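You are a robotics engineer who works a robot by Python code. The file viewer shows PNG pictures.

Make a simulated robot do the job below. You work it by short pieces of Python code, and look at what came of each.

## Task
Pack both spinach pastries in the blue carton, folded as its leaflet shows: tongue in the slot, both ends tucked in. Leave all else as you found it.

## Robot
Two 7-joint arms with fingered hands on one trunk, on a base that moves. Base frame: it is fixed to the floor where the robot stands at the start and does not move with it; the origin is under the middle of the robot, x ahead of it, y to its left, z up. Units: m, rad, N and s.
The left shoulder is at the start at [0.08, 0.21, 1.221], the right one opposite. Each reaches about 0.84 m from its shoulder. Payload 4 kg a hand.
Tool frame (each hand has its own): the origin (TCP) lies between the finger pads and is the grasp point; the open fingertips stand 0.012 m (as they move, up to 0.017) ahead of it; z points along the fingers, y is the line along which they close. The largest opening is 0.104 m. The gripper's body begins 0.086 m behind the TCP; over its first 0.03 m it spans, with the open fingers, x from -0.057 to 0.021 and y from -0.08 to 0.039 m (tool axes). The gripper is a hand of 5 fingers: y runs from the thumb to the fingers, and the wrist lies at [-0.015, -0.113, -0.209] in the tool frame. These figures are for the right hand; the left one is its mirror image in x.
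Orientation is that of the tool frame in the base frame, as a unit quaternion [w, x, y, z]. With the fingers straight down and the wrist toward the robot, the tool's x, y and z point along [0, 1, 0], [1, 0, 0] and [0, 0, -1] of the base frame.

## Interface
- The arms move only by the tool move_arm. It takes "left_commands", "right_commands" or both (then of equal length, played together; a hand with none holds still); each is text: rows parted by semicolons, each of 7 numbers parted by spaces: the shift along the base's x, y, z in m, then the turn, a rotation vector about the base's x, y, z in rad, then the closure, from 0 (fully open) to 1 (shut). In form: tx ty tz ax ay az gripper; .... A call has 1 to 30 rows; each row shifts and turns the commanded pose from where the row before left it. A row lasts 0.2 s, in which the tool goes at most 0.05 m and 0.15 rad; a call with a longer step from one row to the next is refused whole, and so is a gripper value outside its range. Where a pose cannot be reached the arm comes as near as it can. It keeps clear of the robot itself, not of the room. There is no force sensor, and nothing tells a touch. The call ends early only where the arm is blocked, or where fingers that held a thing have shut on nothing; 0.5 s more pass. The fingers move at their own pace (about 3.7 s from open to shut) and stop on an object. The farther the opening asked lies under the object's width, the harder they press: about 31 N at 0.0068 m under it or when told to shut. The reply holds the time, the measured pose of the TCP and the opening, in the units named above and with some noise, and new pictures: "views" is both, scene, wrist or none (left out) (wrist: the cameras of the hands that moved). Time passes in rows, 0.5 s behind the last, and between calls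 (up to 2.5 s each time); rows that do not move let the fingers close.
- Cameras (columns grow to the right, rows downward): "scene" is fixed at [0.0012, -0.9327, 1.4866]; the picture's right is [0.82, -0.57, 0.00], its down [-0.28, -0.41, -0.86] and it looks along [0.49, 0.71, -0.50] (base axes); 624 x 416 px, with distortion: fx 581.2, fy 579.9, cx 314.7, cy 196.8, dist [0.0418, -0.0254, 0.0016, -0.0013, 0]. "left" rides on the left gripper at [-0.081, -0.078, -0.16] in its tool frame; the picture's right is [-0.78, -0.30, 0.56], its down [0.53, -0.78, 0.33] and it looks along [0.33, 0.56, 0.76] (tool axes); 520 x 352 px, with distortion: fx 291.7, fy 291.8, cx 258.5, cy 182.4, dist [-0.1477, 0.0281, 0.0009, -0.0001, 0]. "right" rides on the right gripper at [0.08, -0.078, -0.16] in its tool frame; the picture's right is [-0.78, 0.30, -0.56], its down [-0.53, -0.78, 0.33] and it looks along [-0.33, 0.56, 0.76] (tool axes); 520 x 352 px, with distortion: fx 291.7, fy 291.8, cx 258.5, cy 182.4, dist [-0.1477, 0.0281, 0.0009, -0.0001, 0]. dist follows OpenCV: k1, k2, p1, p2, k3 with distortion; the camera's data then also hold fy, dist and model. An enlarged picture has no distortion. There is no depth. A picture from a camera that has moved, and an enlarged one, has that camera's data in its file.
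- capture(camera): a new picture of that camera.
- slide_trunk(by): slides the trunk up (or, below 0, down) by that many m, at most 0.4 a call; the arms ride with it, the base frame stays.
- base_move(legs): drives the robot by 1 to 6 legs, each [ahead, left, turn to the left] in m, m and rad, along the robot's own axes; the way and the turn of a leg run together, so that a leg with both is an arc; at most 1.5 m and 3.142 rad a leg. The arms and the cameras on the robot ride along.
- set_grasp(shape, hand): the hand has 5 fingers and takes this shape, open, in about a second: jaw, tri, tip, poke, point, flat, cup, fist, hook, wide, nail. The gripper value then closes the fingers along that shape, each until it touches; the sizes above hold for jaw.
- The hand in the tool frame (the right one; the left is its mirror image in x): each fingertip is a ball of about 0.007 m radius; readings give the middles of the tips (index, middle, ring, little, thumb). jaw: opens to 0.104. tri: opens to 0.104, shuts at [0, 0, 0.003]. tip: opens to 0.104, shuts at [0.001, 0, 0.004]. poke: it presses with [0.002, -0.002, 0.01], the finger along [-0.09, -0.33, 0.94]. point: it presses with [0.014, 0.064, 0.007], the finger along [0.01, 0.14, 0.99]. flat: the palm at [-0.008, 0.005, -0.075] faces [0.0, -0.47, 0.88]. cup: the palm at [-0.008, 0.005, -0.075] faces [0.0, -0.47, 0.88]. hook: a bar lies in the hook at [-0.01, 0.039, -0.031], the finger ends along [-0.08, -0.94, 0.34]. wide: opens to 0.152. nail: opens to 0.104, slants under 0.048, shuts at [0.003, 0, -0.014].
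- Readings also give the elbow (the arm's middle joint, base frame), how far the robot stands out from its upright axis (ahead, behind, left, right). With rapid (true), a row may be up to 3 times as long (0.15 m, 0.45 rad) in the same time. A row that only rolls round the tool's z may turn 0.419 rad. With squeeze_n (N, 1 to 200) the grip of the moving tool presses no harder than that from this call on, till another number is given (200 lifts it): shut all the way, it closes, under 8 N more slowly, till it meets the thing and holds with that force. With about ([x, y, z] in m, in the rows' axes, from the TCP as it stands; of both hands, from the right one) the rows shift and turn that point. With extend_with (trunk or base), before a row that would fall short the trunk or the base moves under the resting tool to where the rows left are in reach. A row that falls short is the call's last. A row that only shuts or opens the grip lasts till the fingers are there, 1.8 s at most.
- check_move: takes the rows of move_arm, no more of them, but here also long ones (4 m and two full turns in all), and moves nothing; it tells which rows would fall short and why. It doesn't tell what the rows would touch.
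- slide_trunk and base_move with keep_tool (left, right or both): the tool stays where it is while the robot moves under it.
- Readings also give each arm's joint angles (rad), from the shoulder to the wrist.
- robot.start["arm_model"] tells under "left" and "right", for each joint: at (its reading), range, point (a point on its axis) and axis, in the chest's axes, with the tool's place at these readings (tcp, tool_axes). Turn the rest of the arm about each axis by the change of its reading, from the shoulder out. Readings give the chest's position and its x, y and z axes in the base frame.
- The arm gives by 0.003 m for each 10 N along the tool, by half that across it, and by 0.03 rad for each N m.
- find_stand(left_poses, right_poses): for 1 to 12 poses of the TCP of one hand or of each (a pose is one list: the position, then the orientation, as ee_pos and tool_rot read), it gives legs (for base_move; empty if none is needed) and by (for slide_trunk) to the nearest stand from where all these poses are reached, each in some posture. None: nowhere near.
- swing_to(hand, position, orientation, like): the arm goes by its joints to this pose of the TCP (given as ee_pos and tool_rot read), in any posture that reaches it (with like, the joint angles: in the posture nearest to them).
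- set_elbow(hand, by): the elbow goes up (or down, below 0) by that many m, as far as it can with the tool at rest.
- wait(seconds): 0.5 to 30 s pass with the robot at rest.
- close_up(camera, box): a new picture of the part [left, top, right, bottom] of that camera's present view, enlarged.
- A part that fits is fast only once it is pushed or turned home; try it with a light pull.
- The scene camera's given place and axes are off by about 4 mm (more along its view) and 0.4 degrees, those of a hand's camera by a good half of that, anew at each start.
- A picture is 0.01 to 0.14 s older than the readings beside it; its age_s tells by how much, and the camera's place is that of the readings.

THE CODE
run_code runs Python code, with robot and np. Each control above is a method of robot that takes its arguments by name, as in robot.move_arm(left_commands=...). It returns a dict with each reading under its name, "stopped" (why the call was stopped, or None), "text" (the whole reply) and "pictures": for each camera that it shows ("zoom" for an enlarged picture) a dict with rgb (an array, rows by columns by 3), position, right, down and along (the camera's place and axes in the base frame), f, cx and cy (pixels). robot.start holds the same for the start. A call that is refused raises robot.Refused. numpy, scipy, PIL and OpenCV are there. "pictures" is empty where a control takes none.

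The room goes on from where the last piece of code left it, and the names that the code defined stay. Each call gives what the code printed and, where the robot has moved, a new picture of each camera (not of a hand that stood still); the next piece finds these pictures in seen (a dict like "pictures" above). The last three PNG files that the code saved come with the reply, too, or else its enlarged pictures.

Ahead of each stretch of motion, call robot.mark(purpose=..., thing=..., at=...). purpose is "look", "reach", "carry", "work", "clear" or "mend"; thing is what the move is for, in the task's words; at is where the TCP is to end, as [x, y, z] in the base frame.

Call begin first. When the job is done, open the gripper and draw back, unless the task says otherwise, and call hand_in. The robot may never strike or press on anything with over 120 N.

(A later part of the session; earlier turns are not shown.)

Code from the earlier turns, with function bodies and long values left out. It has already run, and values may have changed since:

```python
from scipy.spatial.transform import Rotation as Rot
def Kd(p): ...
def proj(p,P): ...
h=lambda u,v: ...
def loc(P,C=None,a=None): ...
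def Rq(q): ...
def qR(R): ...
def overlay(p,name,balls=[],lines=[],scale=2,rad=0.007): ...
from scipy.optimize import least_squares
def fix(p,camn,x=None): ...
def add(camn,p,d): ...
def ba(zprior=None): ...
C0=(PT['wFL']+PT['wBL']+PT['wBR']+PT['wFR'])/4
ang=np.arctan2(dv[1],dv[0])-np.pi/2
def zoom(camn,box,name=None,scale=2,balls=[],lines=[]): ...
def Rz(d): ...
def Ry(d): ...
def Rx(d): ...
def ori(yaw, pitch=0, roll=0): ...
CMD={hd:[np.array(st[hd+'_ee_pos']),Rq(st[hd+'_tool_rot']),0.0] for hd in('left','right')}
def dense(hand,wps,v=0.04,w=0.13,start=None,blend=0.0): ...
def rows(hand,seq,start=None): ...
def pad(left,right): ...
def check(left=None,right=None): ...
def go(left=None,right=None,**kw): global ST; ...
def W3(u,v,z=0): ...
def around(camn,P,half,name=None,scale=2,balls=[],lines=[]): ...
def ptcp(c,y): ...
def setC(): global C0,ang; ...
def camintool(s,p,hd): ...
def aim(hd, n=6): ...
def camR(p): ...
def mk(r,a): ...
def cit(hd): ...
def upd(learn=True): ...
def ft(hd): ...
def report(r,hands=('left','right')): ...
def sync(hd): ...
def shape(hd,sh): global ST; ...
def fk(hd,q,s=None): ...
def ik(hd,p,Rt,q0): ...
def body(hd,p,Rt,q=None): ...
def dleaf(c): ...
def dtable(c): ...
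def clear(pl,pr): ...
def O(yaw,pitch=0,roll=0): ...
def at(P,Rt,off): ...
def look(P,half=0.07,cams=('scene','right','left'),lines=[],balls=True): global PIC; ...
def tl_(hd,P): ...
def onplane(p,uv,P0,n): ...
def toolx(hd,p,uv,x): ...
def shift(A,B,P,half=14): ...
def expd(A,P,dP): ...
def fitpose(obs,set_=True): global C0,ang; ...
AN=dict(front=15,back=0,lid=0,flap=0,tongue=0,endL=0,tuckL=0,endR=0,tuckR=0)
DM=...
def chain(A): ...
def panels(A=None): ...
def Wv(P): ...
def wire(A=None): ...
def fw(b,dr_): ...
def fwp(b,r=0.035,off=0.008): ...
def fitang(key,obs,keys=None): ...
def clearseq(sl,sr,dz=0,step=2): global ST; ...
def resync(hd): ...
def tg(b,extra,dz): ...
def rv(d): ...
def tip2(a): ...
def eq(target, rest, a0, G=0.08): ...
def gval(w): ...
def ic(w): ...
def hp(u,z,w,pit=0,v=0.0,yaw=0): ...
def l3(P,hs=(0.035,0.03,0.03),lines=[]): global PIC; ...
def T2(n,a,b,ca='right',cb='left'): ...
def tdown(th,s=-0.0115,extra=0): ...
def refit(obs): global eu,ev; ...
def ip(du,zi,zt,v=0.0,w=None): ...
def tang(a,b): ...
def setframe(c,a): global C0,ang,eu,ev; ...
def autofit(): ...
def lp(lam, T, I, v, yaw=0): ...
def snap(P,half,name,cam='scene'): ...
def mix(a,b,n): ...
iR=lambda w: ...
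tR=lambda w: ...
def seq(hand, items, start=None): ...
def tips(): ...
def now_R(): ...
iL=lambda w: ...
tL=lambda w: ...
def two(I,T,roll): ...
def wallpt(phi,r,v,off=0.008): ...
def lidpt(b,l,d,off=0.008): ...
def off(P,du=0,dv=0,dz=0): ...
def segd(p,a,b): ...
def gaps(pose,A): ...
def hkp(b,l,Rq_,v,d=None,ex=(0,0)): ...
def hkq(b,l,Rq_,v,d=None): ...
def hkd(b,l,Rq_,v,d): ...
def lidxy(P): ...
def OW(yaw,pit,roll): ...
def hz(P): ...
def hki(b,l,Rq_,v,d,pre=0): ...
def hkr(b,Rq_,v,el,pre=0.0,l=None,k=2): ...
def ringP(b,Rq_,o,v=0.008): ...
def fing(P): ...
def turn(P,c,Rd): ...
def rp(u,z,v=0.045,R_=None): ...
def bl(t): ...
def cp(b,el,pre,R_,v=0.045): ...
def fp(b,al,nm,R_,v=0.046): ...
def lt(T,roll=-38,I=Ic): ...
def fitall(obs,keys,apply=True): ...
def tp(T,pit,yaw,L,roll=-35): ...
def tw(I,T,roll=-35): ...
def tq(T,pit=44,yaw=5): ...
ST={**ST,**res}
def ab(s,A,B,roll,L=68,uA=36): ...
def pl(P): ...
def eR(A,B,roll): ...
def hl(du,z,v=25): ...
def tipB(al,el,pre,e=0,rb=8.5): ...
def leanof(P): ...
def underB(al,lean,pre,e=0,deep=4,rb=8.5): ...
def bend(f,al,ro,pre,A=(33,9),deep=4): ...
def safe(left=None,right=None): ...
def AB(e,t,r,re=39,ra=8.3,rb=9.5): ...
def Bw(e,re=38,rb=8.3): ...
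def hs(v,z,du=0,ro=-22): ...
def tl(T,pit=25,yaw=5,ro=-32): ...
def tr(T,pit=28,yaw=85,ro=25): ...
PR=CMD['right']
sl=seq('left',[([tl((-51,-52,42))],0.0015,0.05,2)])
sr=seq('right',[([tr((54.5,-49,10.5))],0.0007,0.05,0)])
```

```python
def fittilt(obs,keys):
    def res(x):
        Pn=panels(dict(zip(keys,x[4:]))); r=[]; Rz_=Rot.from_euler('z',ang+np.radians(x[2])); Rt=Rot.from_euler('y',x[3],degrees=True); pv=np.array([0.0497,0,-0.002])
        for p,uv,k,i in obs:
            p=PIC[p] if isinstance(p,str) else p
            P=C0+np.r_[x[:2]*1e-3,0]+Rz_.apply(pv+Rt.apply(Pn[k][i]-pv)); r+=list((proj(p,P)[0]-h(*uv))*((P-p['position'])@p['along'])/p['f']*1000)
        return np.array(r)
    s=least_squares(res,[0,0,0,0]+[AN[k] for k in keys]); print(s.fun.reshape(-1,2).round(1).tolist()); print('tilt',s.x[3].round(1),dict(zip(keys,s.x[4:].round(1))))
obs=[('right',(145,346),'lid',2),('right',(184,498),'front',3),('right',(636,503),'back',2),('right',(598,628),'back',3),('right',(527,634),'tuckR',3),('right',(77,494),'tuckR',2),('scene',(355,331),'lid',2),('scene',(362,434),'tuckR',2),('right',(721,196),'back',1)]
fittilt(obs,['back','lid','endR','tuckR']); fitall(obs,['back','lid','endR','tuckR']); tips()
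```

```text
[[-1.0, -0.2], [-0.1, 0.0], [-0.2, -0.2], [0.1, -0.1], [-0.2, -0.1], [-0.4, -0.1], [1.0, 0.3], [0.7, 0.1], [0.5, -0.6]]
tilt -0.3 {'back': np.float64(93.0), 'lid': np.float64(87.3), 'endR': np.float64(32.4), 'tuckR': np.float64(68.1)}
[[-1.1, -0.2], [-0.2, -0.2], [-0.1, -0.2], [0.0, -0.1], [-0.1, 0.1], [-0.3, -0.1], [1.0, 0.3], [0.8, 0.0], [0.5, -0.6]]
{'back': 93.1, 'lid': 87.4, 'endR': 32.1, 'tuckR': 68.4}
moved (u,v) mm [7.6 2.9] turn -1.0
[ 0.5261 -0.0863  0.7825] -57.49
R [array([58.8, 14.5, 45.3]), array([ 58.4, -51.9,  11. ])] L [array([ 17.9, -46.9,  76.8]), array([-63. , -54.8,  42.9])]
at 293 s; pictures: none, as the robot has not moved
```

```python
PL=off(CMD['left'],du=0.004)
sl=seq('left',[([PL],0.001,0.05,1)])
robot.mark(purpose='work',thing='blue carton (square the sleeve)',at=[float(x) for x in PL[0]])
r=go(left=sl); tips()
a=around('right',W3(0,-0.06,0.025),0.09,'a.png',lines=wire())
PL=off(CMD['left'],du=-0.010); PR=off(CMD['right'],du=0.012)
robot.mark(purpose='clear',thing='blue carton',at=[float(x) for x in PL[0]])
r=go(left=seq('left',[([PL],0.0025,0.05,0)]),right=seq('right',[([PR],0.003,0.05,0)])); tips()
l3(W3(0,-0.06,0.025),(0,0.09,0.1),lines=wire())
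```

```text
left pos [ 0.4742 -0.0973  0.8462] err mm [-0.7  1.6  0.6] rot [ 0.02   0.016 -0.   ] w 0.0724 q [-0.2   0.16 -0.12  1.46  1.13 -1.13 -0.76]
R [array([59.3, 14.6, 44.9]), array([ 59.2, -52.1,   9.8])] L [array([ 22.5, -47.4,  78. ]), array([-58.3, -55.4,  43.9])]
left pos [ 0.471  -0.0914  0.8447] err mm [ 1.5 -0.9 -0.8] rot [0.012 0.009 0.001] w 0.0684 q [-0.19  0.14 -0.11  1.48  1.14 -1.13 -0.78]
right pos [ 0.543  -0.1518  0.8127] err mm [-0.3 -0.9 -0.9] rot [-0.     0.009  0.007] w 0.063 q [-1.69 -0.78  1.2   1.44  2.22 -0.54 -1.23]
R [array([65.1, 12.6, 45. ]), array([ 56.8, -55. ,  11.6])] L [array([ 15.7, -46.9,  77. ]), array([-59.6, -54.4,  43.9])]
at 297 s; pictures: scene, right, a.png, b.png, c.png
```

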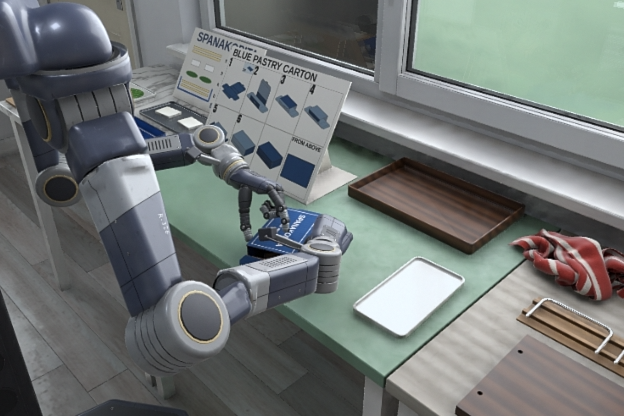

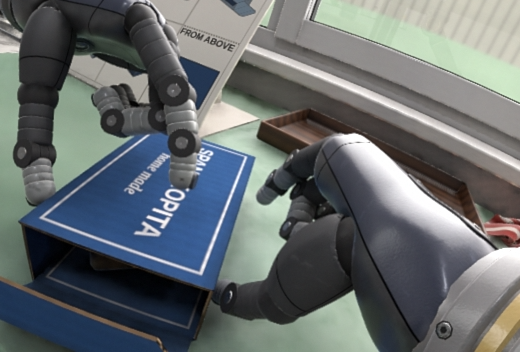

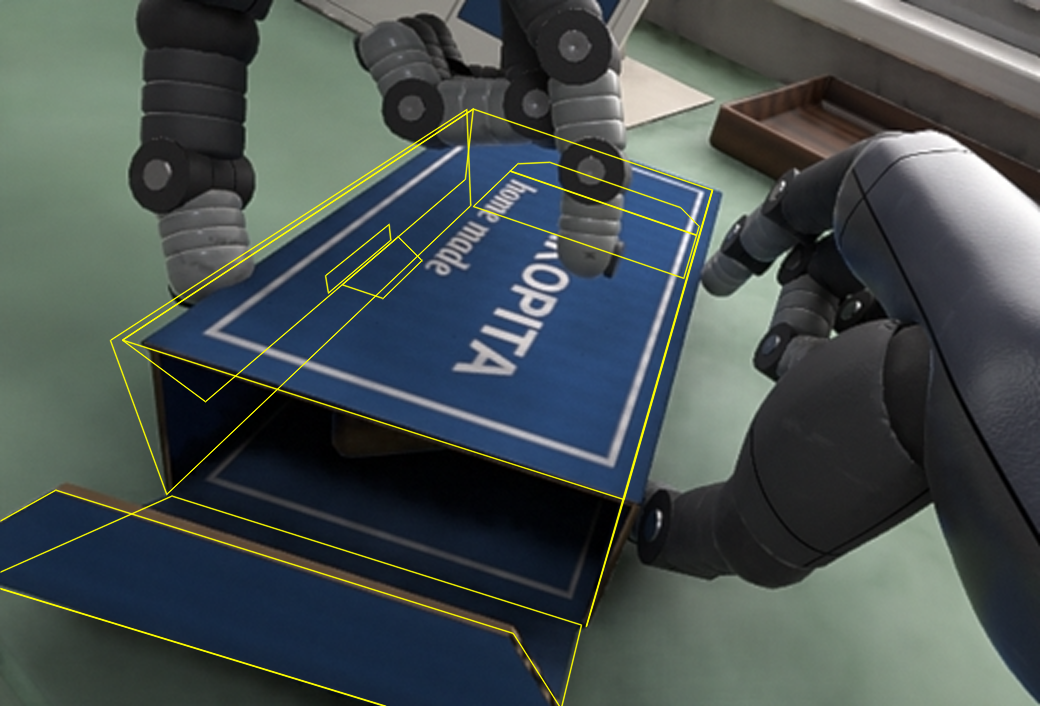

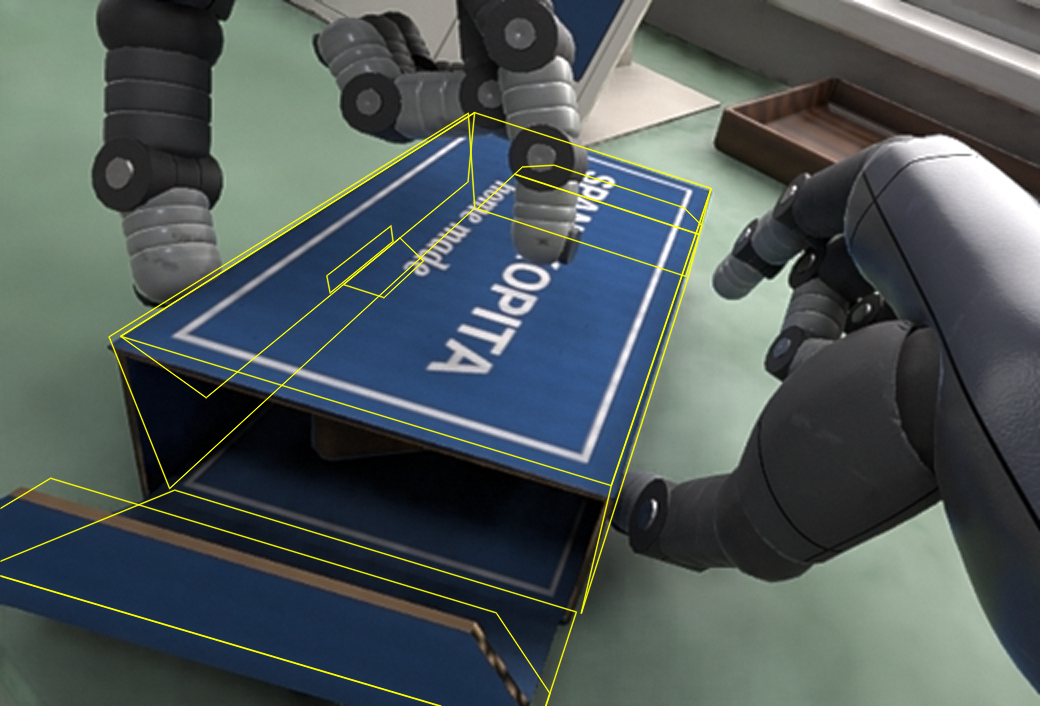

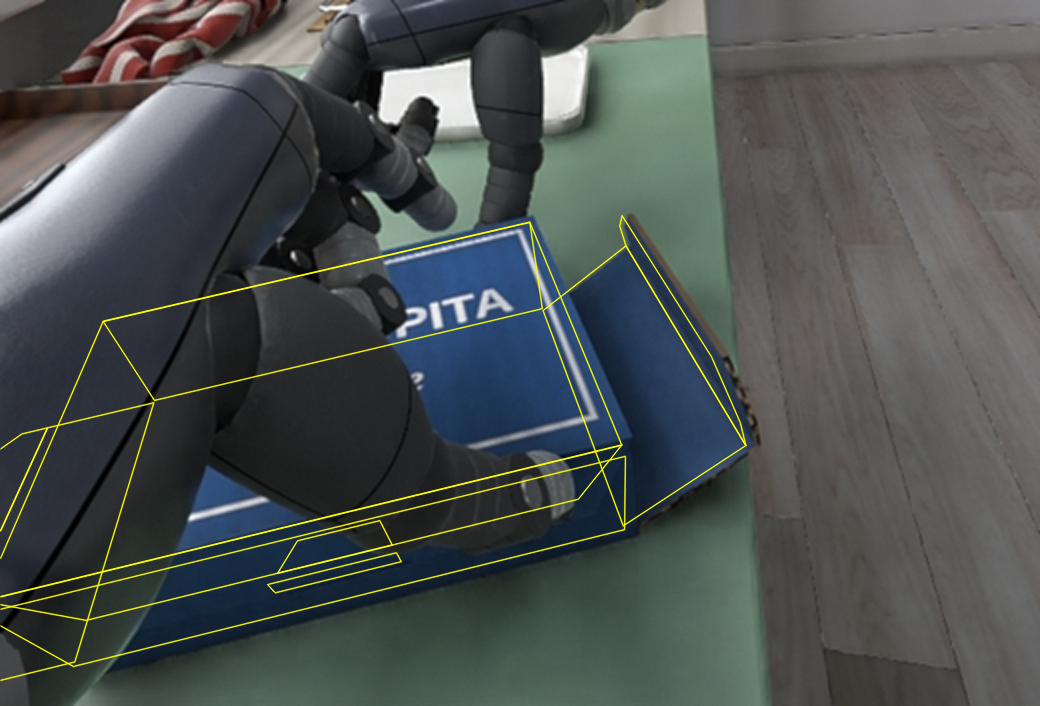

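```python
obs=[('right',(111,345),'lid',2),('right',(146,497),'front',3),('right',(606,497),'back',2),('right',(567,622),'back',3),('right',(474,627),'tuckR',3),('right',(20,492),'tuckR',2),('right',(711,191),'back',1)]
fitall(obs,['back','lid','endR','tuckR']); tips(); print(ST['left_fingertips'],ST['right_fingertips'])
AN.update(front=180-AN['back'],flap=AN['back'])
c=around('left',W3(-0.052,0,0.02),0.03,'c.png')
```

```text
[[-0.5, 0.1], [0.3, -0.4], [0.6, 0.1], [-0.1, 0.1], [-0.1, 0.1], [0.1, -0.1], [-0.1, -0.0]]
{'back': 89.4, 'lid': 91.2, 'endR': 30.3, 'tuckR': 73.4}
moved (u,v) mm [-2.5 -3. ] turn -0.01
[ 0.5222 -0.0859  0.7825] -57.5
R [array([67.5, 15.6, 45. ]), array([ 59.3, -51.9,  11.6])] L [array([ 18.1, -43.9,  77. ]), array([-57.1, -51.4,  43.9])]
[[0.0, 0.0434, 0.0039], [0.0088, -0.0041, -0.0471], [0.0247, -0.0074, -0.0547], [0.0366, -0.0081, -0.0623], [0.0, -0.0391, 0.003]] [[0.0002, 0.0365, 0.0028], [-0.0088, -0.0023, -0.0471], [-0.0252, -0.0074, -0.0558], [-0.0356, -0.0084, -0.0612], [0.0045, -0.0392, 0.0028]]
at 297 s; pictures: c.png
```

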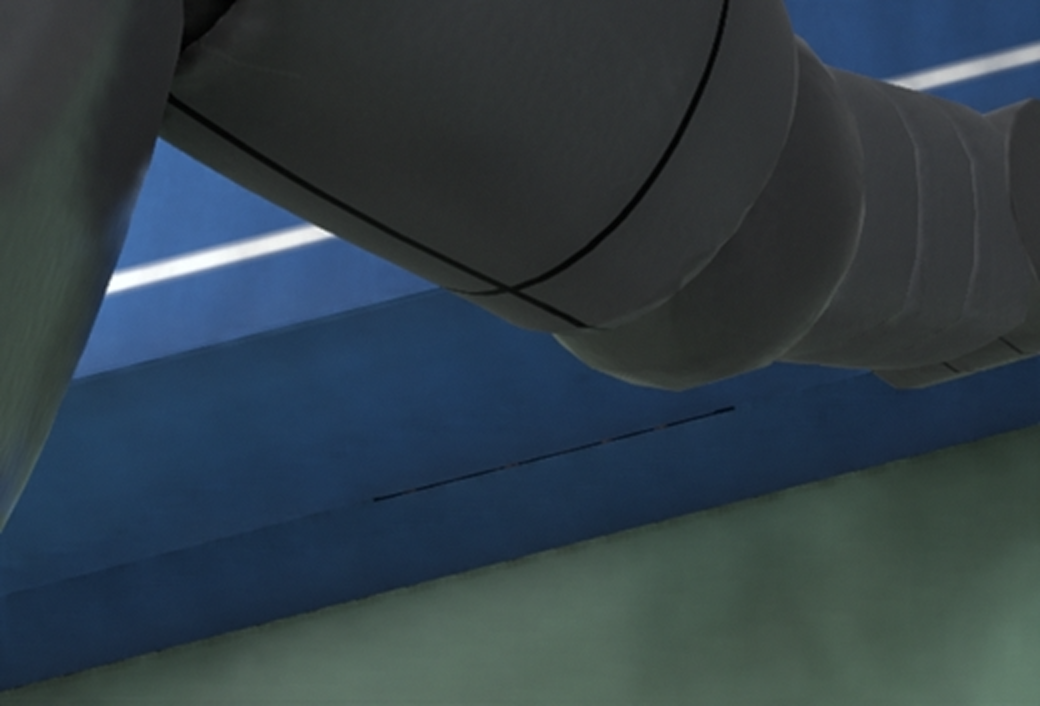

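```python
P=CMD['left']; PR=CMD['right']
def hs(v,z,du=0,ro=-18): return tw((38+du,v,z),(-43+du,v,z+1),ro)
g=hs(96,65)[2]
P1=off(P,du=-0.012,dz=0.008); P1=(P1[0],P1[1],P[2]-0.04)
sl=dense('left',[P1,(off(P,du=-0.01,dz=0.03)[0],P[1],P1[2]),hs(60,72),hs(98,66),hs(100,45),hs(94,44)],v=0.016,w=0.08,blend=0.6)
UA=30
def AB2(e,t,r):
    A,B=AB(e,t,r,ra=8.3,rb=8.5); return A-[0,2.3],B
A,B=AB2(31,72,19); print(A,B)
sr=dense('right',[tr((72,-54,16)),tr((72,-108,48),26,80,27),tr((15,-152,48),20,45,35),eR(A+[14,4],(58,20),42),eR(A+[6,0],(48,16),42)],v=0.018,w=0.11,blend=0.6)
clearseq(sl,sr,step=2); check(sl,sr)
```

```text
[40.2428 38.9692] [39.2121 12.128 ]
 0 | [-0.2  0.1 -0.1  1.5  1.1 -1.2 -0.8] e0.000 leaf 0.167 tab 0.107 | [-1.6 -0.8  1.2  1.5  2.2 -0.5 -1.2] e0.000 leaf 0.273 tab 0.074 | btw 0.137 8 8
 2 | [-0.2  0.2 -0.1  1.6  1.1 -1.2 -0.7] e0.000 leaf 0.169 tab 0.125 | [-1.5 -0.9  1.1  1.6  2.2 -0.5 -1.2] e0.000 leaf 0.305 tab 0.092 | btw 0.148 8 8
 4 | [-0.2  0.3 -0.1  1.5  0.9 -1.3 -0.6] e0.000 leaf 0.145 tab 0.124 | [-1.4 -0.9  1.   1.7  2.2 -0.4 -1.1] e0.000 leaf 0.331 tab 0.103 | btw 0.160 8 8
 6 | [-0.2  0.4 -0.2  1.4  0.8 -1.4 -0.5] e0.000 leaf 0.122 tab 0.123 | [-1.2 -1.   0.8  1.9  2.2 -0.2 -1.1] e0.000 leaf 0.345 tab 0.102 | btw 0.178 8 8
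 8 | [-0.2  0.6 -0.2  1.2  0.7 -1.4 -0.5] e0.000 leaf 0.101 tab 0.126 | [-1.  -1.   0.6  2.   2.2  0.1 -1.1] e0.000 leaf 0.360 tab 0.097 | btw 0.210 8 8
10 | [-0.1  0.7 -0.2  1.1  0.7 -1.4 -0.6] e0.000 leaf 0.076 tab 0.124 | [-0.8 -0.9  0.4  2.   2.1  0.2 -1.1] e0.000 leaf 0.367 tab 0.093 | btw 0.238 0 0
12 | [-0.1  0.7 -0.2  1.   0.7 -1.4 -0.6] e0.000 leaf 0.053 tab 0.110 | [-0.6 -0.8  0.1  2.   1.8  0.4 -0.8] e0.000 leaf 0.367 tab 0.091 | btw 0.230 12 0
14 | [-0.1  0.7 -0.2  1.   0.7 -1.4 -0.6] e0.000 leaf 0.052 tab 0.099 | [-0.5 -0.8 -0.1  2.   1.7  0.7 -0.7] e0.000 leaf 0.366 tab 0.093 | btw 0.196 12 0
16 | [-0.1  0.7 -0.2  1.   0.7 -1.4 -0.6] e0.000 leaf 0.052 tab 0.099 | [-0.4 -0.6 -0.3  1.9  1.6  1.  -0.7] e0.000 leaf 0.350 tab 0.089 | btw 0.163 12 0
17 rows: every row is in reach
left fingertips at the last pose, as now bent (base frame): [[0.625, -0.07, 0.825], [0.621, -0.018, 0.872], [0.634, -0.006, 0.875], [0.645, 0.002, 0.878], [0.577, 0.001, 0.828]]
right fingertips at the last pose, as now bent (base frame): [[0.432, -0.178, 0.821], [0.371, -0.162, 0.839], [0.356, -0.169, 0.833], [0.345, -0.176, 0.831], [0.393, -0.117, 0.801]]
at 297 s; pictures: scene
```

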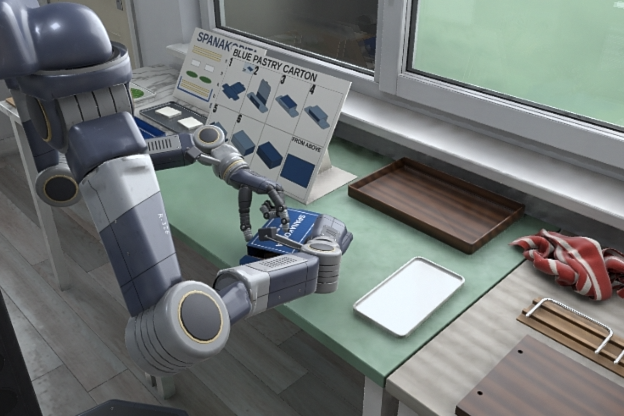

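```python
sr=[(x[0],x[1],x[2]-0.05*(i<8)) for i,x in enumerate(sr)]
sl=[(x[0],x[1],min(x[2],P1[2]) if i<3 else x[2]) for i,x in enumerate(sl)]
safe(sl,sr)
robot.mark(purpose='reach',thing='right tuck of the blue carton',at=[float(x) for x in sr[-1][0]])
r=go(left=sl,right=sr); tips()
l3(W3(0,-0.085,0.025),(0,0.07,0),lines=wire()); PIC['left']=around('left',W3(0,0.07,0.04),0.07,'c.png',lines=wire()); PIC['scene']=around('scene',W3(0,0,0.02),0.1,'a.png',lines=wire())
```

```text
left pos [ 0.6027 -0.0325  0.8306] err mm [ 1.5  0.2 -0.2] rot [0.013 0.011 0.008] w 0.0692 q [-0.14  0.7  -0.18  0.98  0.73 -1.36 -0.63]
right pos [ 0.4112 -0.1493  0.8116] err mm [ 1.4  1.1 -1.2] rot [ 0.004 -0.003  0.006] w 0.0629 q [ 0.05 -0.76 -0.41  1.86  1.38  0.67 -0.63]
R [array([  29.1, -124.7,   38.6]), array([ -41.6, -126.6,   14.8])] L [array([39.5, 95.5, 43.3]), array([-43.4,  95.6,  46.7])]
at 301 s; pictures: scene, right, left, b.png, c.png, a.png
```

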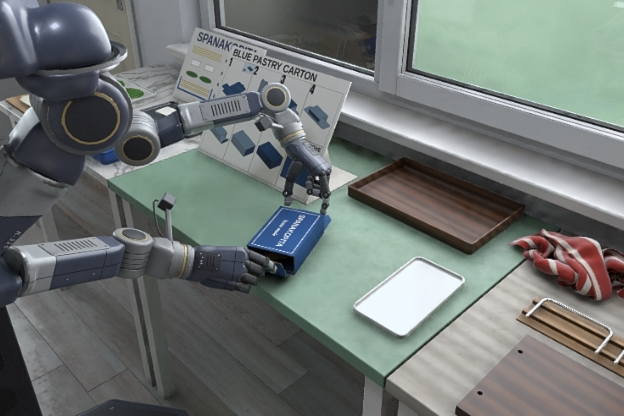

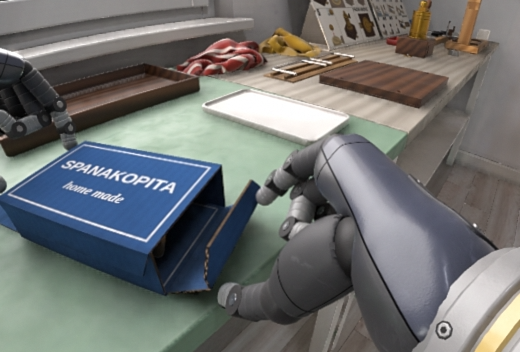

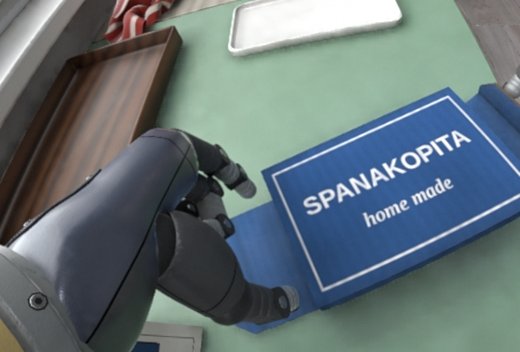

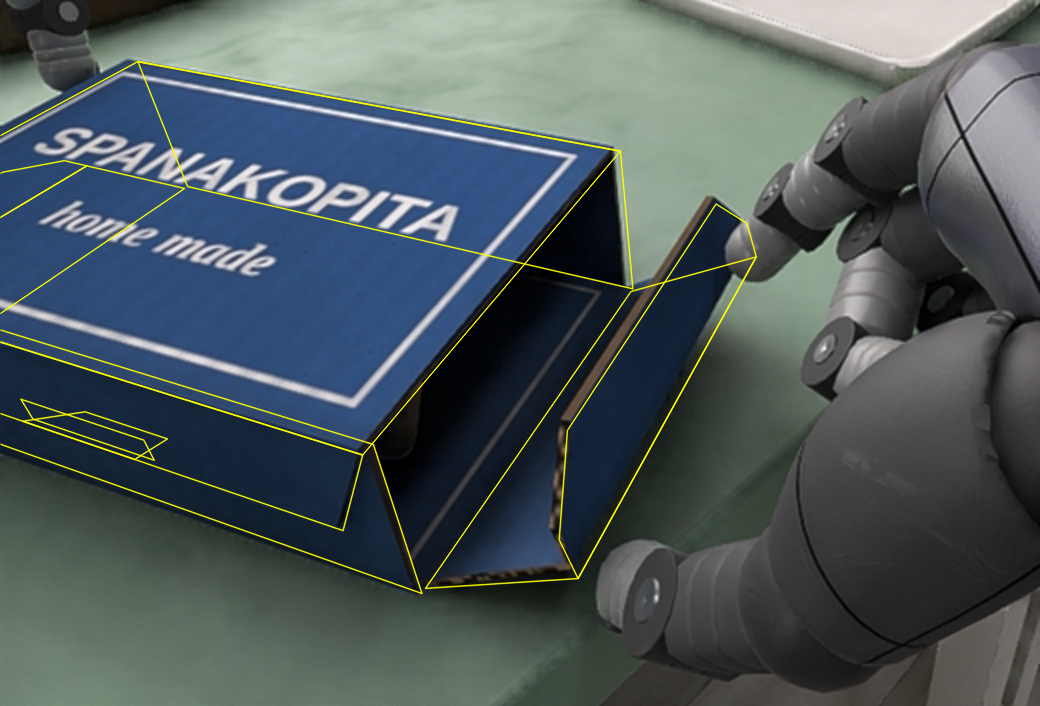

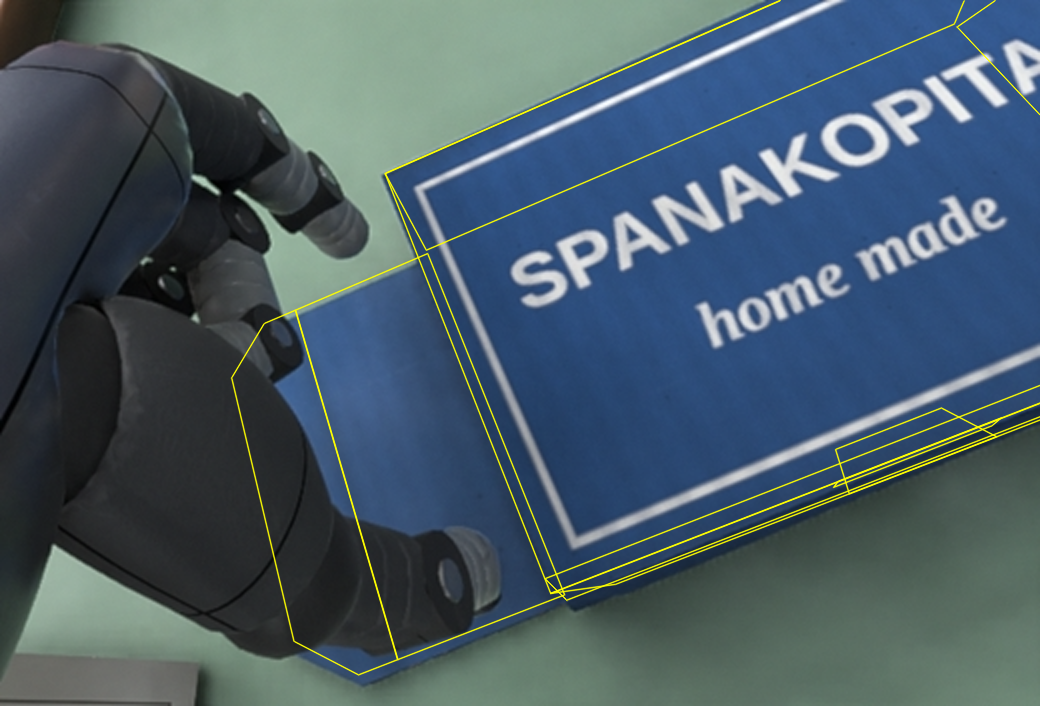

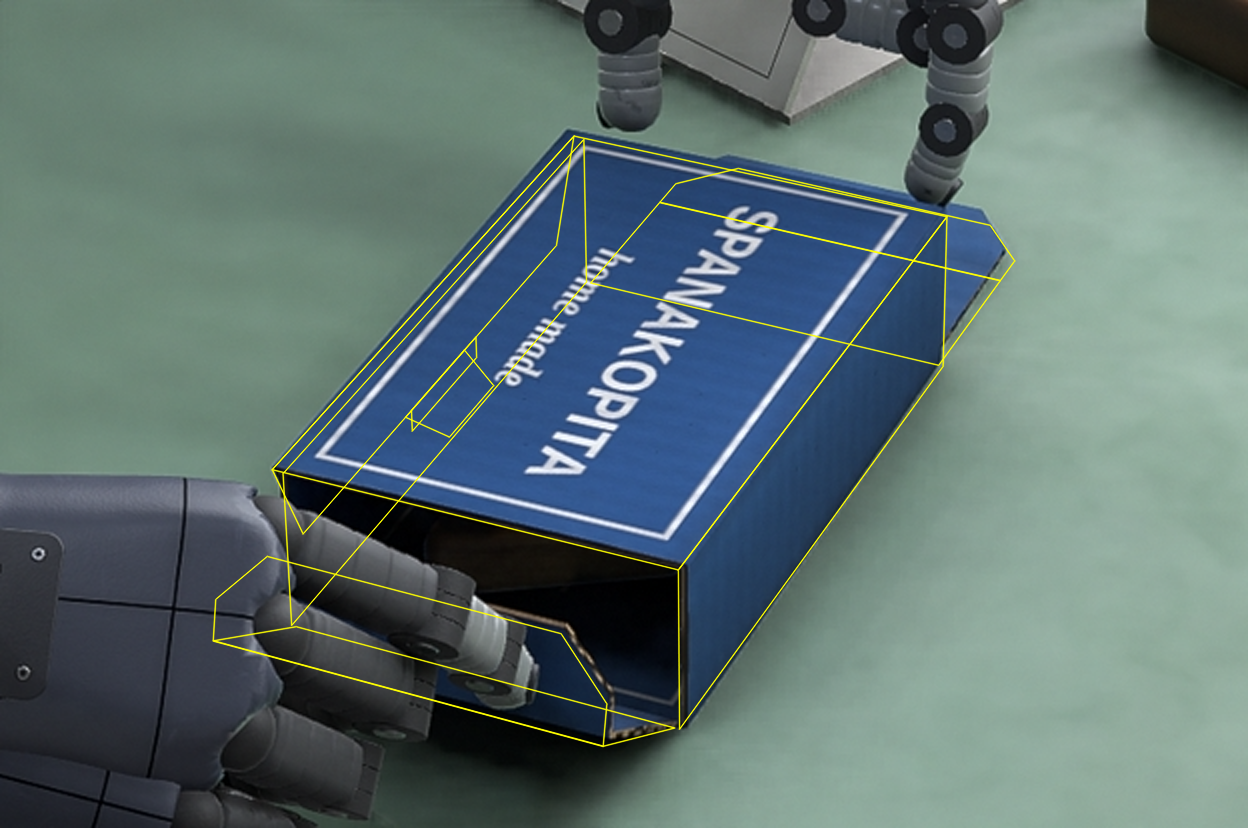

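```python
fitall([('scene',(684,726),'back',3),('scene',(684,567),'back',2),('scene',(278,470),'lid',2),('scene',(568,131),'lid',1),('scene',(938,360),'back',0),('scene',(1005,250),'tuckL',4),('scene',(566,624),'tuckR',3),('scene',(610,737),'tuckR',5),
 ('right',(616,149),'back',2),('right',(419,590),'front',3),('right',(566,420),'tuckR',2),('right',(710,197),'tuckR',3),('right',(573,572),'tuckR',0),('left',(382,176),'back',1)],['back','lid','endR','tuckR']); tips()
sl=seq('left',[([hs(86.5,43)],0.003,0.05,0)])
UA=32
st=[(33,72,19,(4,0)),(39,88,16,(1,0)),(44,105,14,(0,0)),(50,121,13,(0,0)),(57,123,11,(0,0)),(66,115,7.5,(0,0))]
w1=[]
for e,t,r_,o in st:
    A,B=AB2(e,t,r_); print(e,t,A.round(1),(B+o).round(1)); w1.append(eR(A,B+o,42))
sr=seq('right',[(w1,0.0035,0.055,0)]); safe(sl,sr)
robot.mark(purpose='work',thing='right tuck of the blue carton',at=[float(x) for x in w1[-1][0]])
r=go(left=sl,right=sr); tips()
AN.update(tuckR=115,endR=65)
l3(W3(0,-0.085,0.025),(0.06,0.07,0),lines=wire()); PIC['left']=around('left',W3(0,0.07,0.04),0.07,'c.png',lines=wire())
```

```text
[[-0.3, -0.3], [0.4, -0.1], [-0.4, -0.4], [0.4, 0.4], [-0.2, 0.1], [0.2, 1.3], [0.0, 0.3], [-0.0, -0.1], [-0.1, -0.4], [0.4, 0.4], [-0.1, 0.3], [0.0, -0.1], [0.2, -0.4], [-0.5, 0.9]]
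{'back': 88.1, 'lid': 92.2, 'endR': 32.1, 'tuckR': 70.2}
moved (u,v) mm [-1.   0.9] turn 0.84
[ 0.5224 -0.0845  0.7825] -56.67
R [array([  28.3, -126. ,   38.6]), array([ -42.4, -126.9,   14.8])] L [array([42. , 94. , 43.3]), array([-41. ,  95.3,  46.7])]
33 72 [38.7 40.3] [42.4 13.4]
39 88 [30.  41.2] [36.8 17. ]
44 105 [22.8 40.5] [34. 20.]
50 121 [15.8 39.5] [31.6 23.4]
57 123 [12.1 40.6] [28.4 27.1]
66 115 [ 9.6 43.7] [23.6 31.2]
left pos [ 0.5953 -0.0335  0.8284] err mm [ 0.9  0.8 -1.3] rot [0.013 0.01  0.003] w 0.0661 q [-0.14  0.67 -0.18  1.02  0.72 -1.36 -0.61]
right pos [ 0.437  -0.135   0.8208] err mm [-0.6  0.8 -2. ] rot [ 0.007 -0.003  0.007] w 0.0516 q [-0.   -0.69 -0.27  1.98  2.06  0.43 -1.23]
R [array([ 25.5, -89.4,  41.5]), array([ -36.5, -104.8,   29. ])] L [array([38.7, 87.6, 41.1]), array([-44.2,  88.9,  45.5])]
at 304 s; pictures: scene, right, left, a.png, b.png, c.png
```

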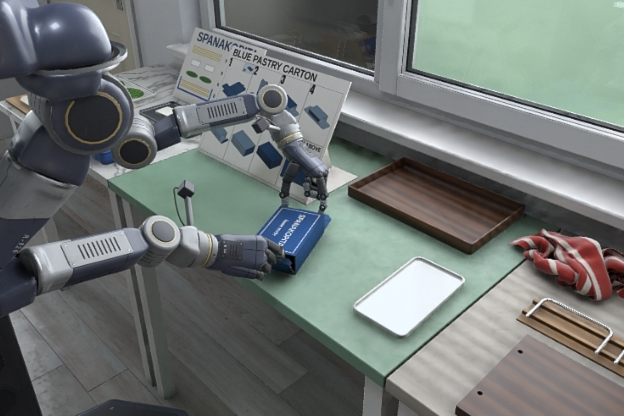

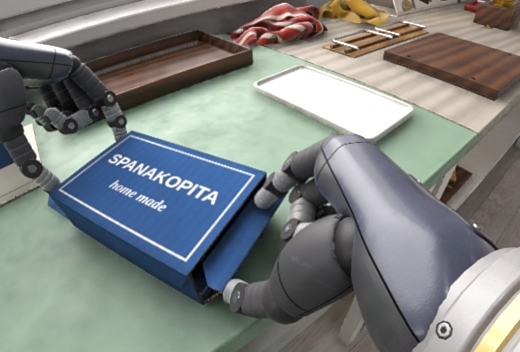

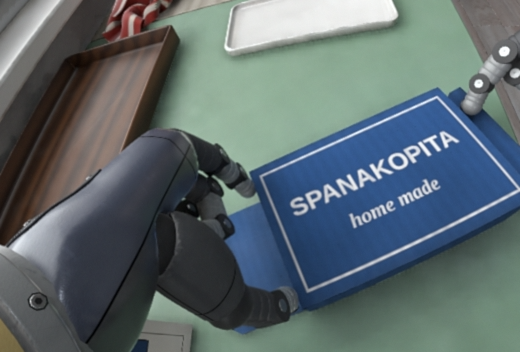

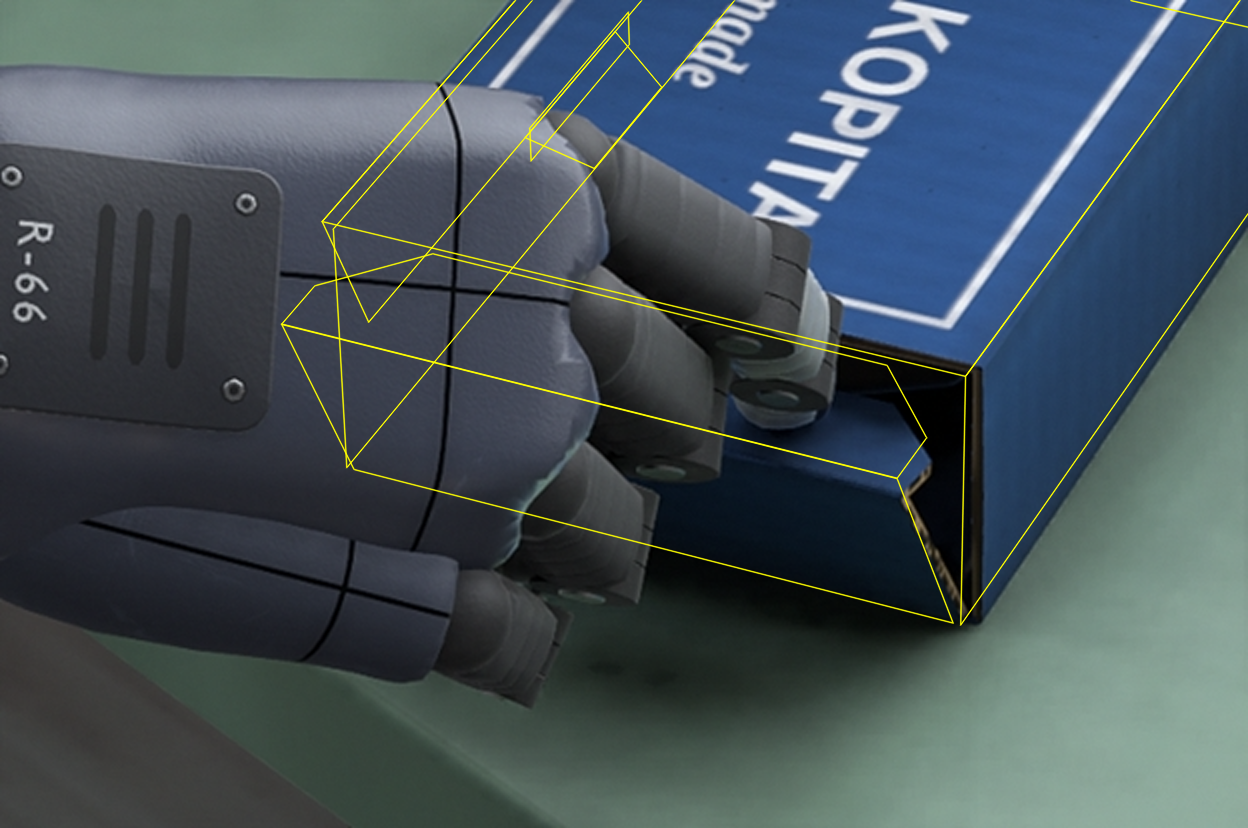

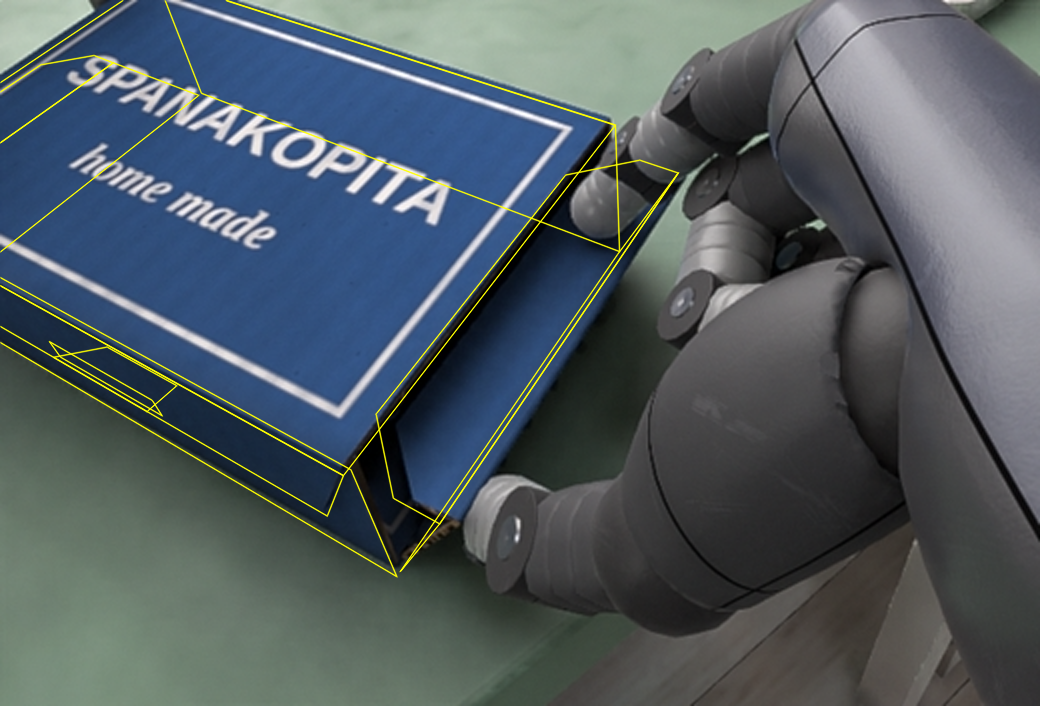

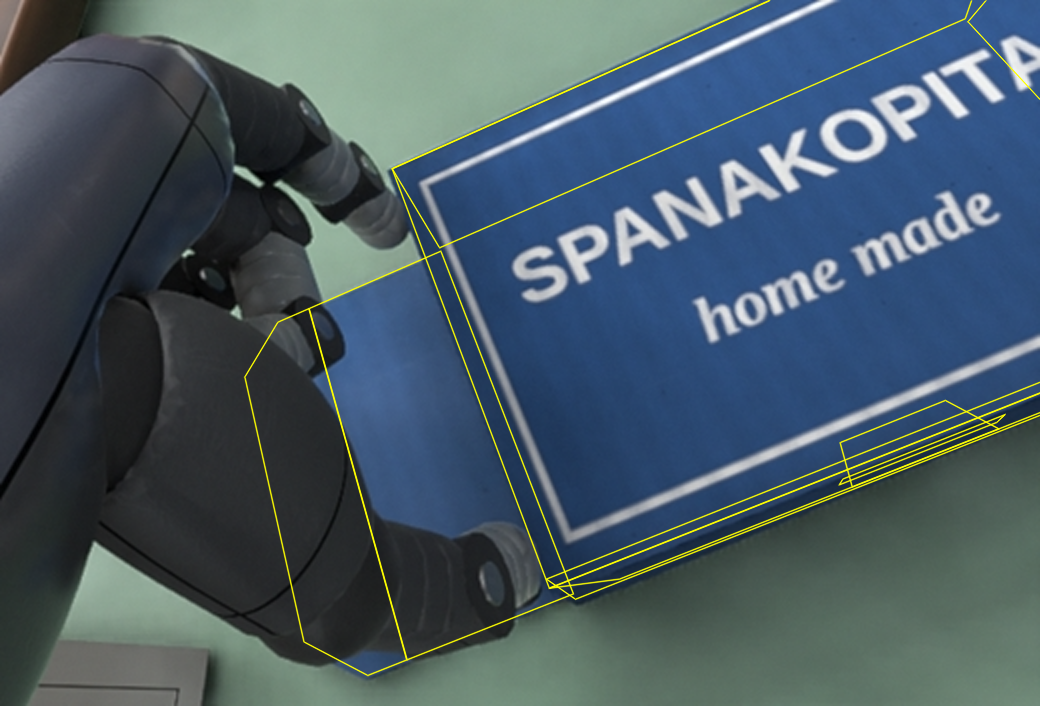

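```python
UA=36
w1=[eR((11,45.5),Bw(71),42)]
LE=78; UA=44
w2=[eR((14,54),Bw(76),42),eR((13,56),Bw(84),42),eR((10,57),Bw(92),42)]
sr=seq('right',[(w1,0.002,0.04,0),(w2,0.002,0.04,1)]); safe(None,sr); print(len(sr))
robot.mark(purpose='work',thing='right end of the blue carton',at=[float(x) for x in w2[-1][0]])
r=go(right=sr); tips(); print(ST['right_fingertips'])
AN.update(tuckR=90,endR=90)
l3(W3(0,-0.08,0.025),(0.06,0.07,0),lines=wire()); PIC['left']=around('left',W3(0,0.07,0.04),0.07,'c.png',lines=wire())
```

```text
11
right pos [ 0.4483 -0.1406  0.8312] err mm [-1.3 -1.6 -1.2] rot [0.007 0.001 0.007] w 0.0679 q [ 0.21 -0.66 -0.54  1.91  1.65  0.69 -0.94]
R [array([ 44.1, -90.9,  55.3]), array([-31.8, -89.4,  35.9])] L [array([38.6, 88. , 41.3]), array([-45.5,  89.3,  44.1])]
[[0.0003, 0.0383, 0.0043], [-0.0087, -0.0027, -0.0469], [-0.0252, -0.0069, -0.0551], [-0.0368, -0.0072, -0.0627], [-0.0006, -0.04, 0.0037]]
at 307 s; pictures: scene, right, left, a.png, b.png, c.png
```

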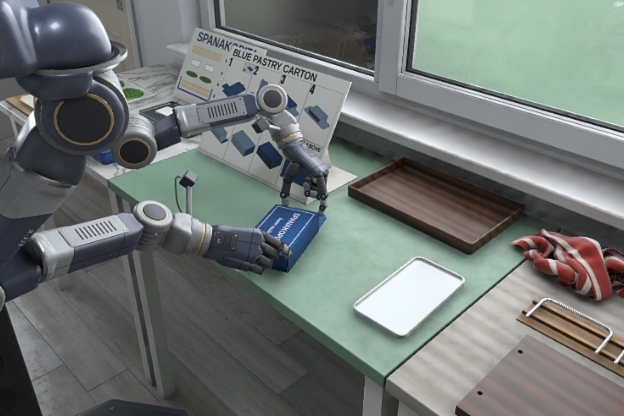

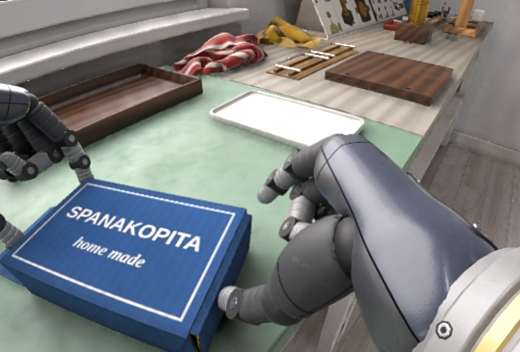

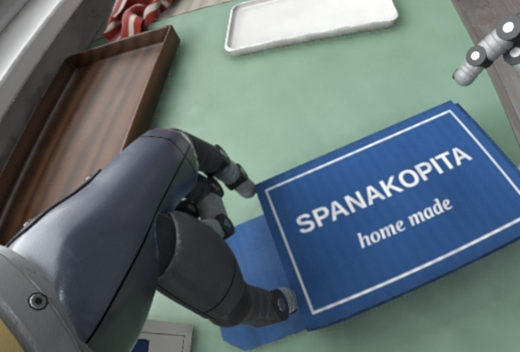

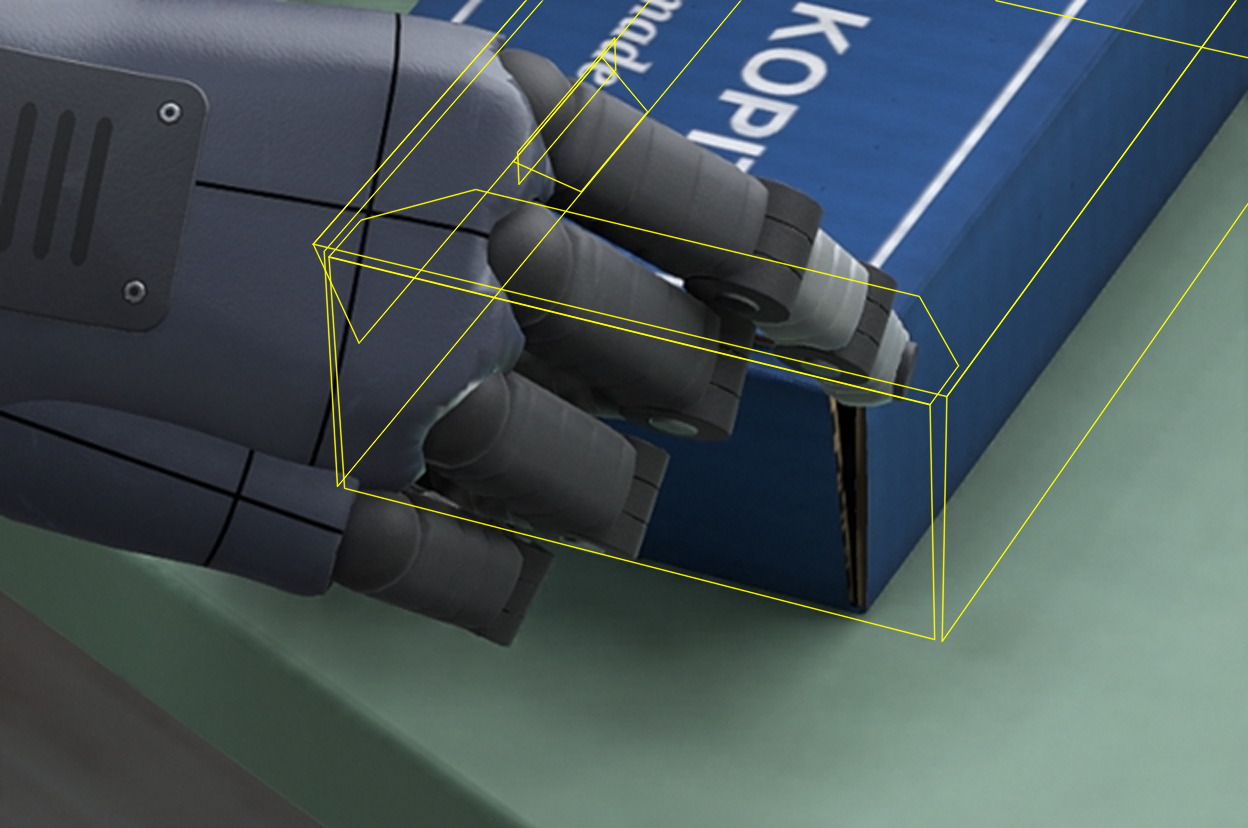

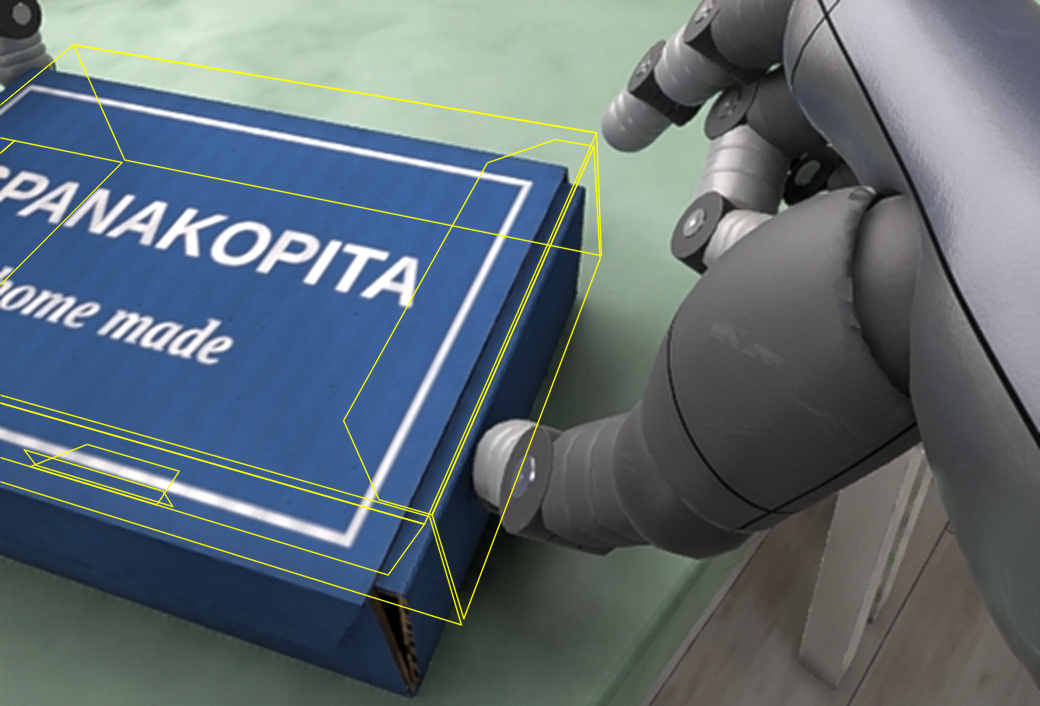

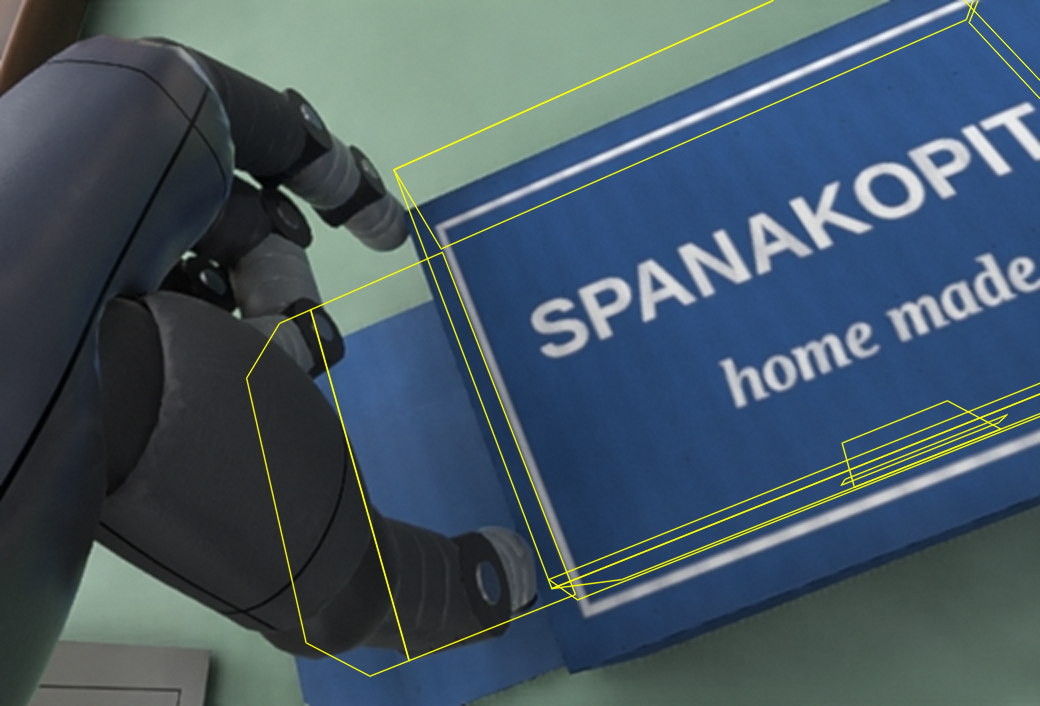

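```python
print(AN,DM)
l3(W3(-0.012,0,0.02),(0.085,0.075,0.075))
tips()
```

```text
{'front': 90.6, 'back': 88.1, 'lid': 92.2, 'flap': 89.4, 'tongue': 60, 'endL': 0, 'tuckL': 0, 'endR': 90, 'tuckR': 90} {'hu': 0.0497, 'hv': 0.0797, 'front': 0.0433, 'back': 0.0447, 'lid': 0.1022, 'flap': 0.026, 'tongue': 0.0112, 'end': 0.0425, 'tuck': 0.0238, 'hz': -0.001}
R [array([ 44.1, -90.9,  55.3]), array([-31.8, -89.4,  35.9])] L [array([38.6, 88. , 41.3]), array([-45.5,  89.3,  44.1])]
at 307 s; pictures: a.png, b.png, c.png
```

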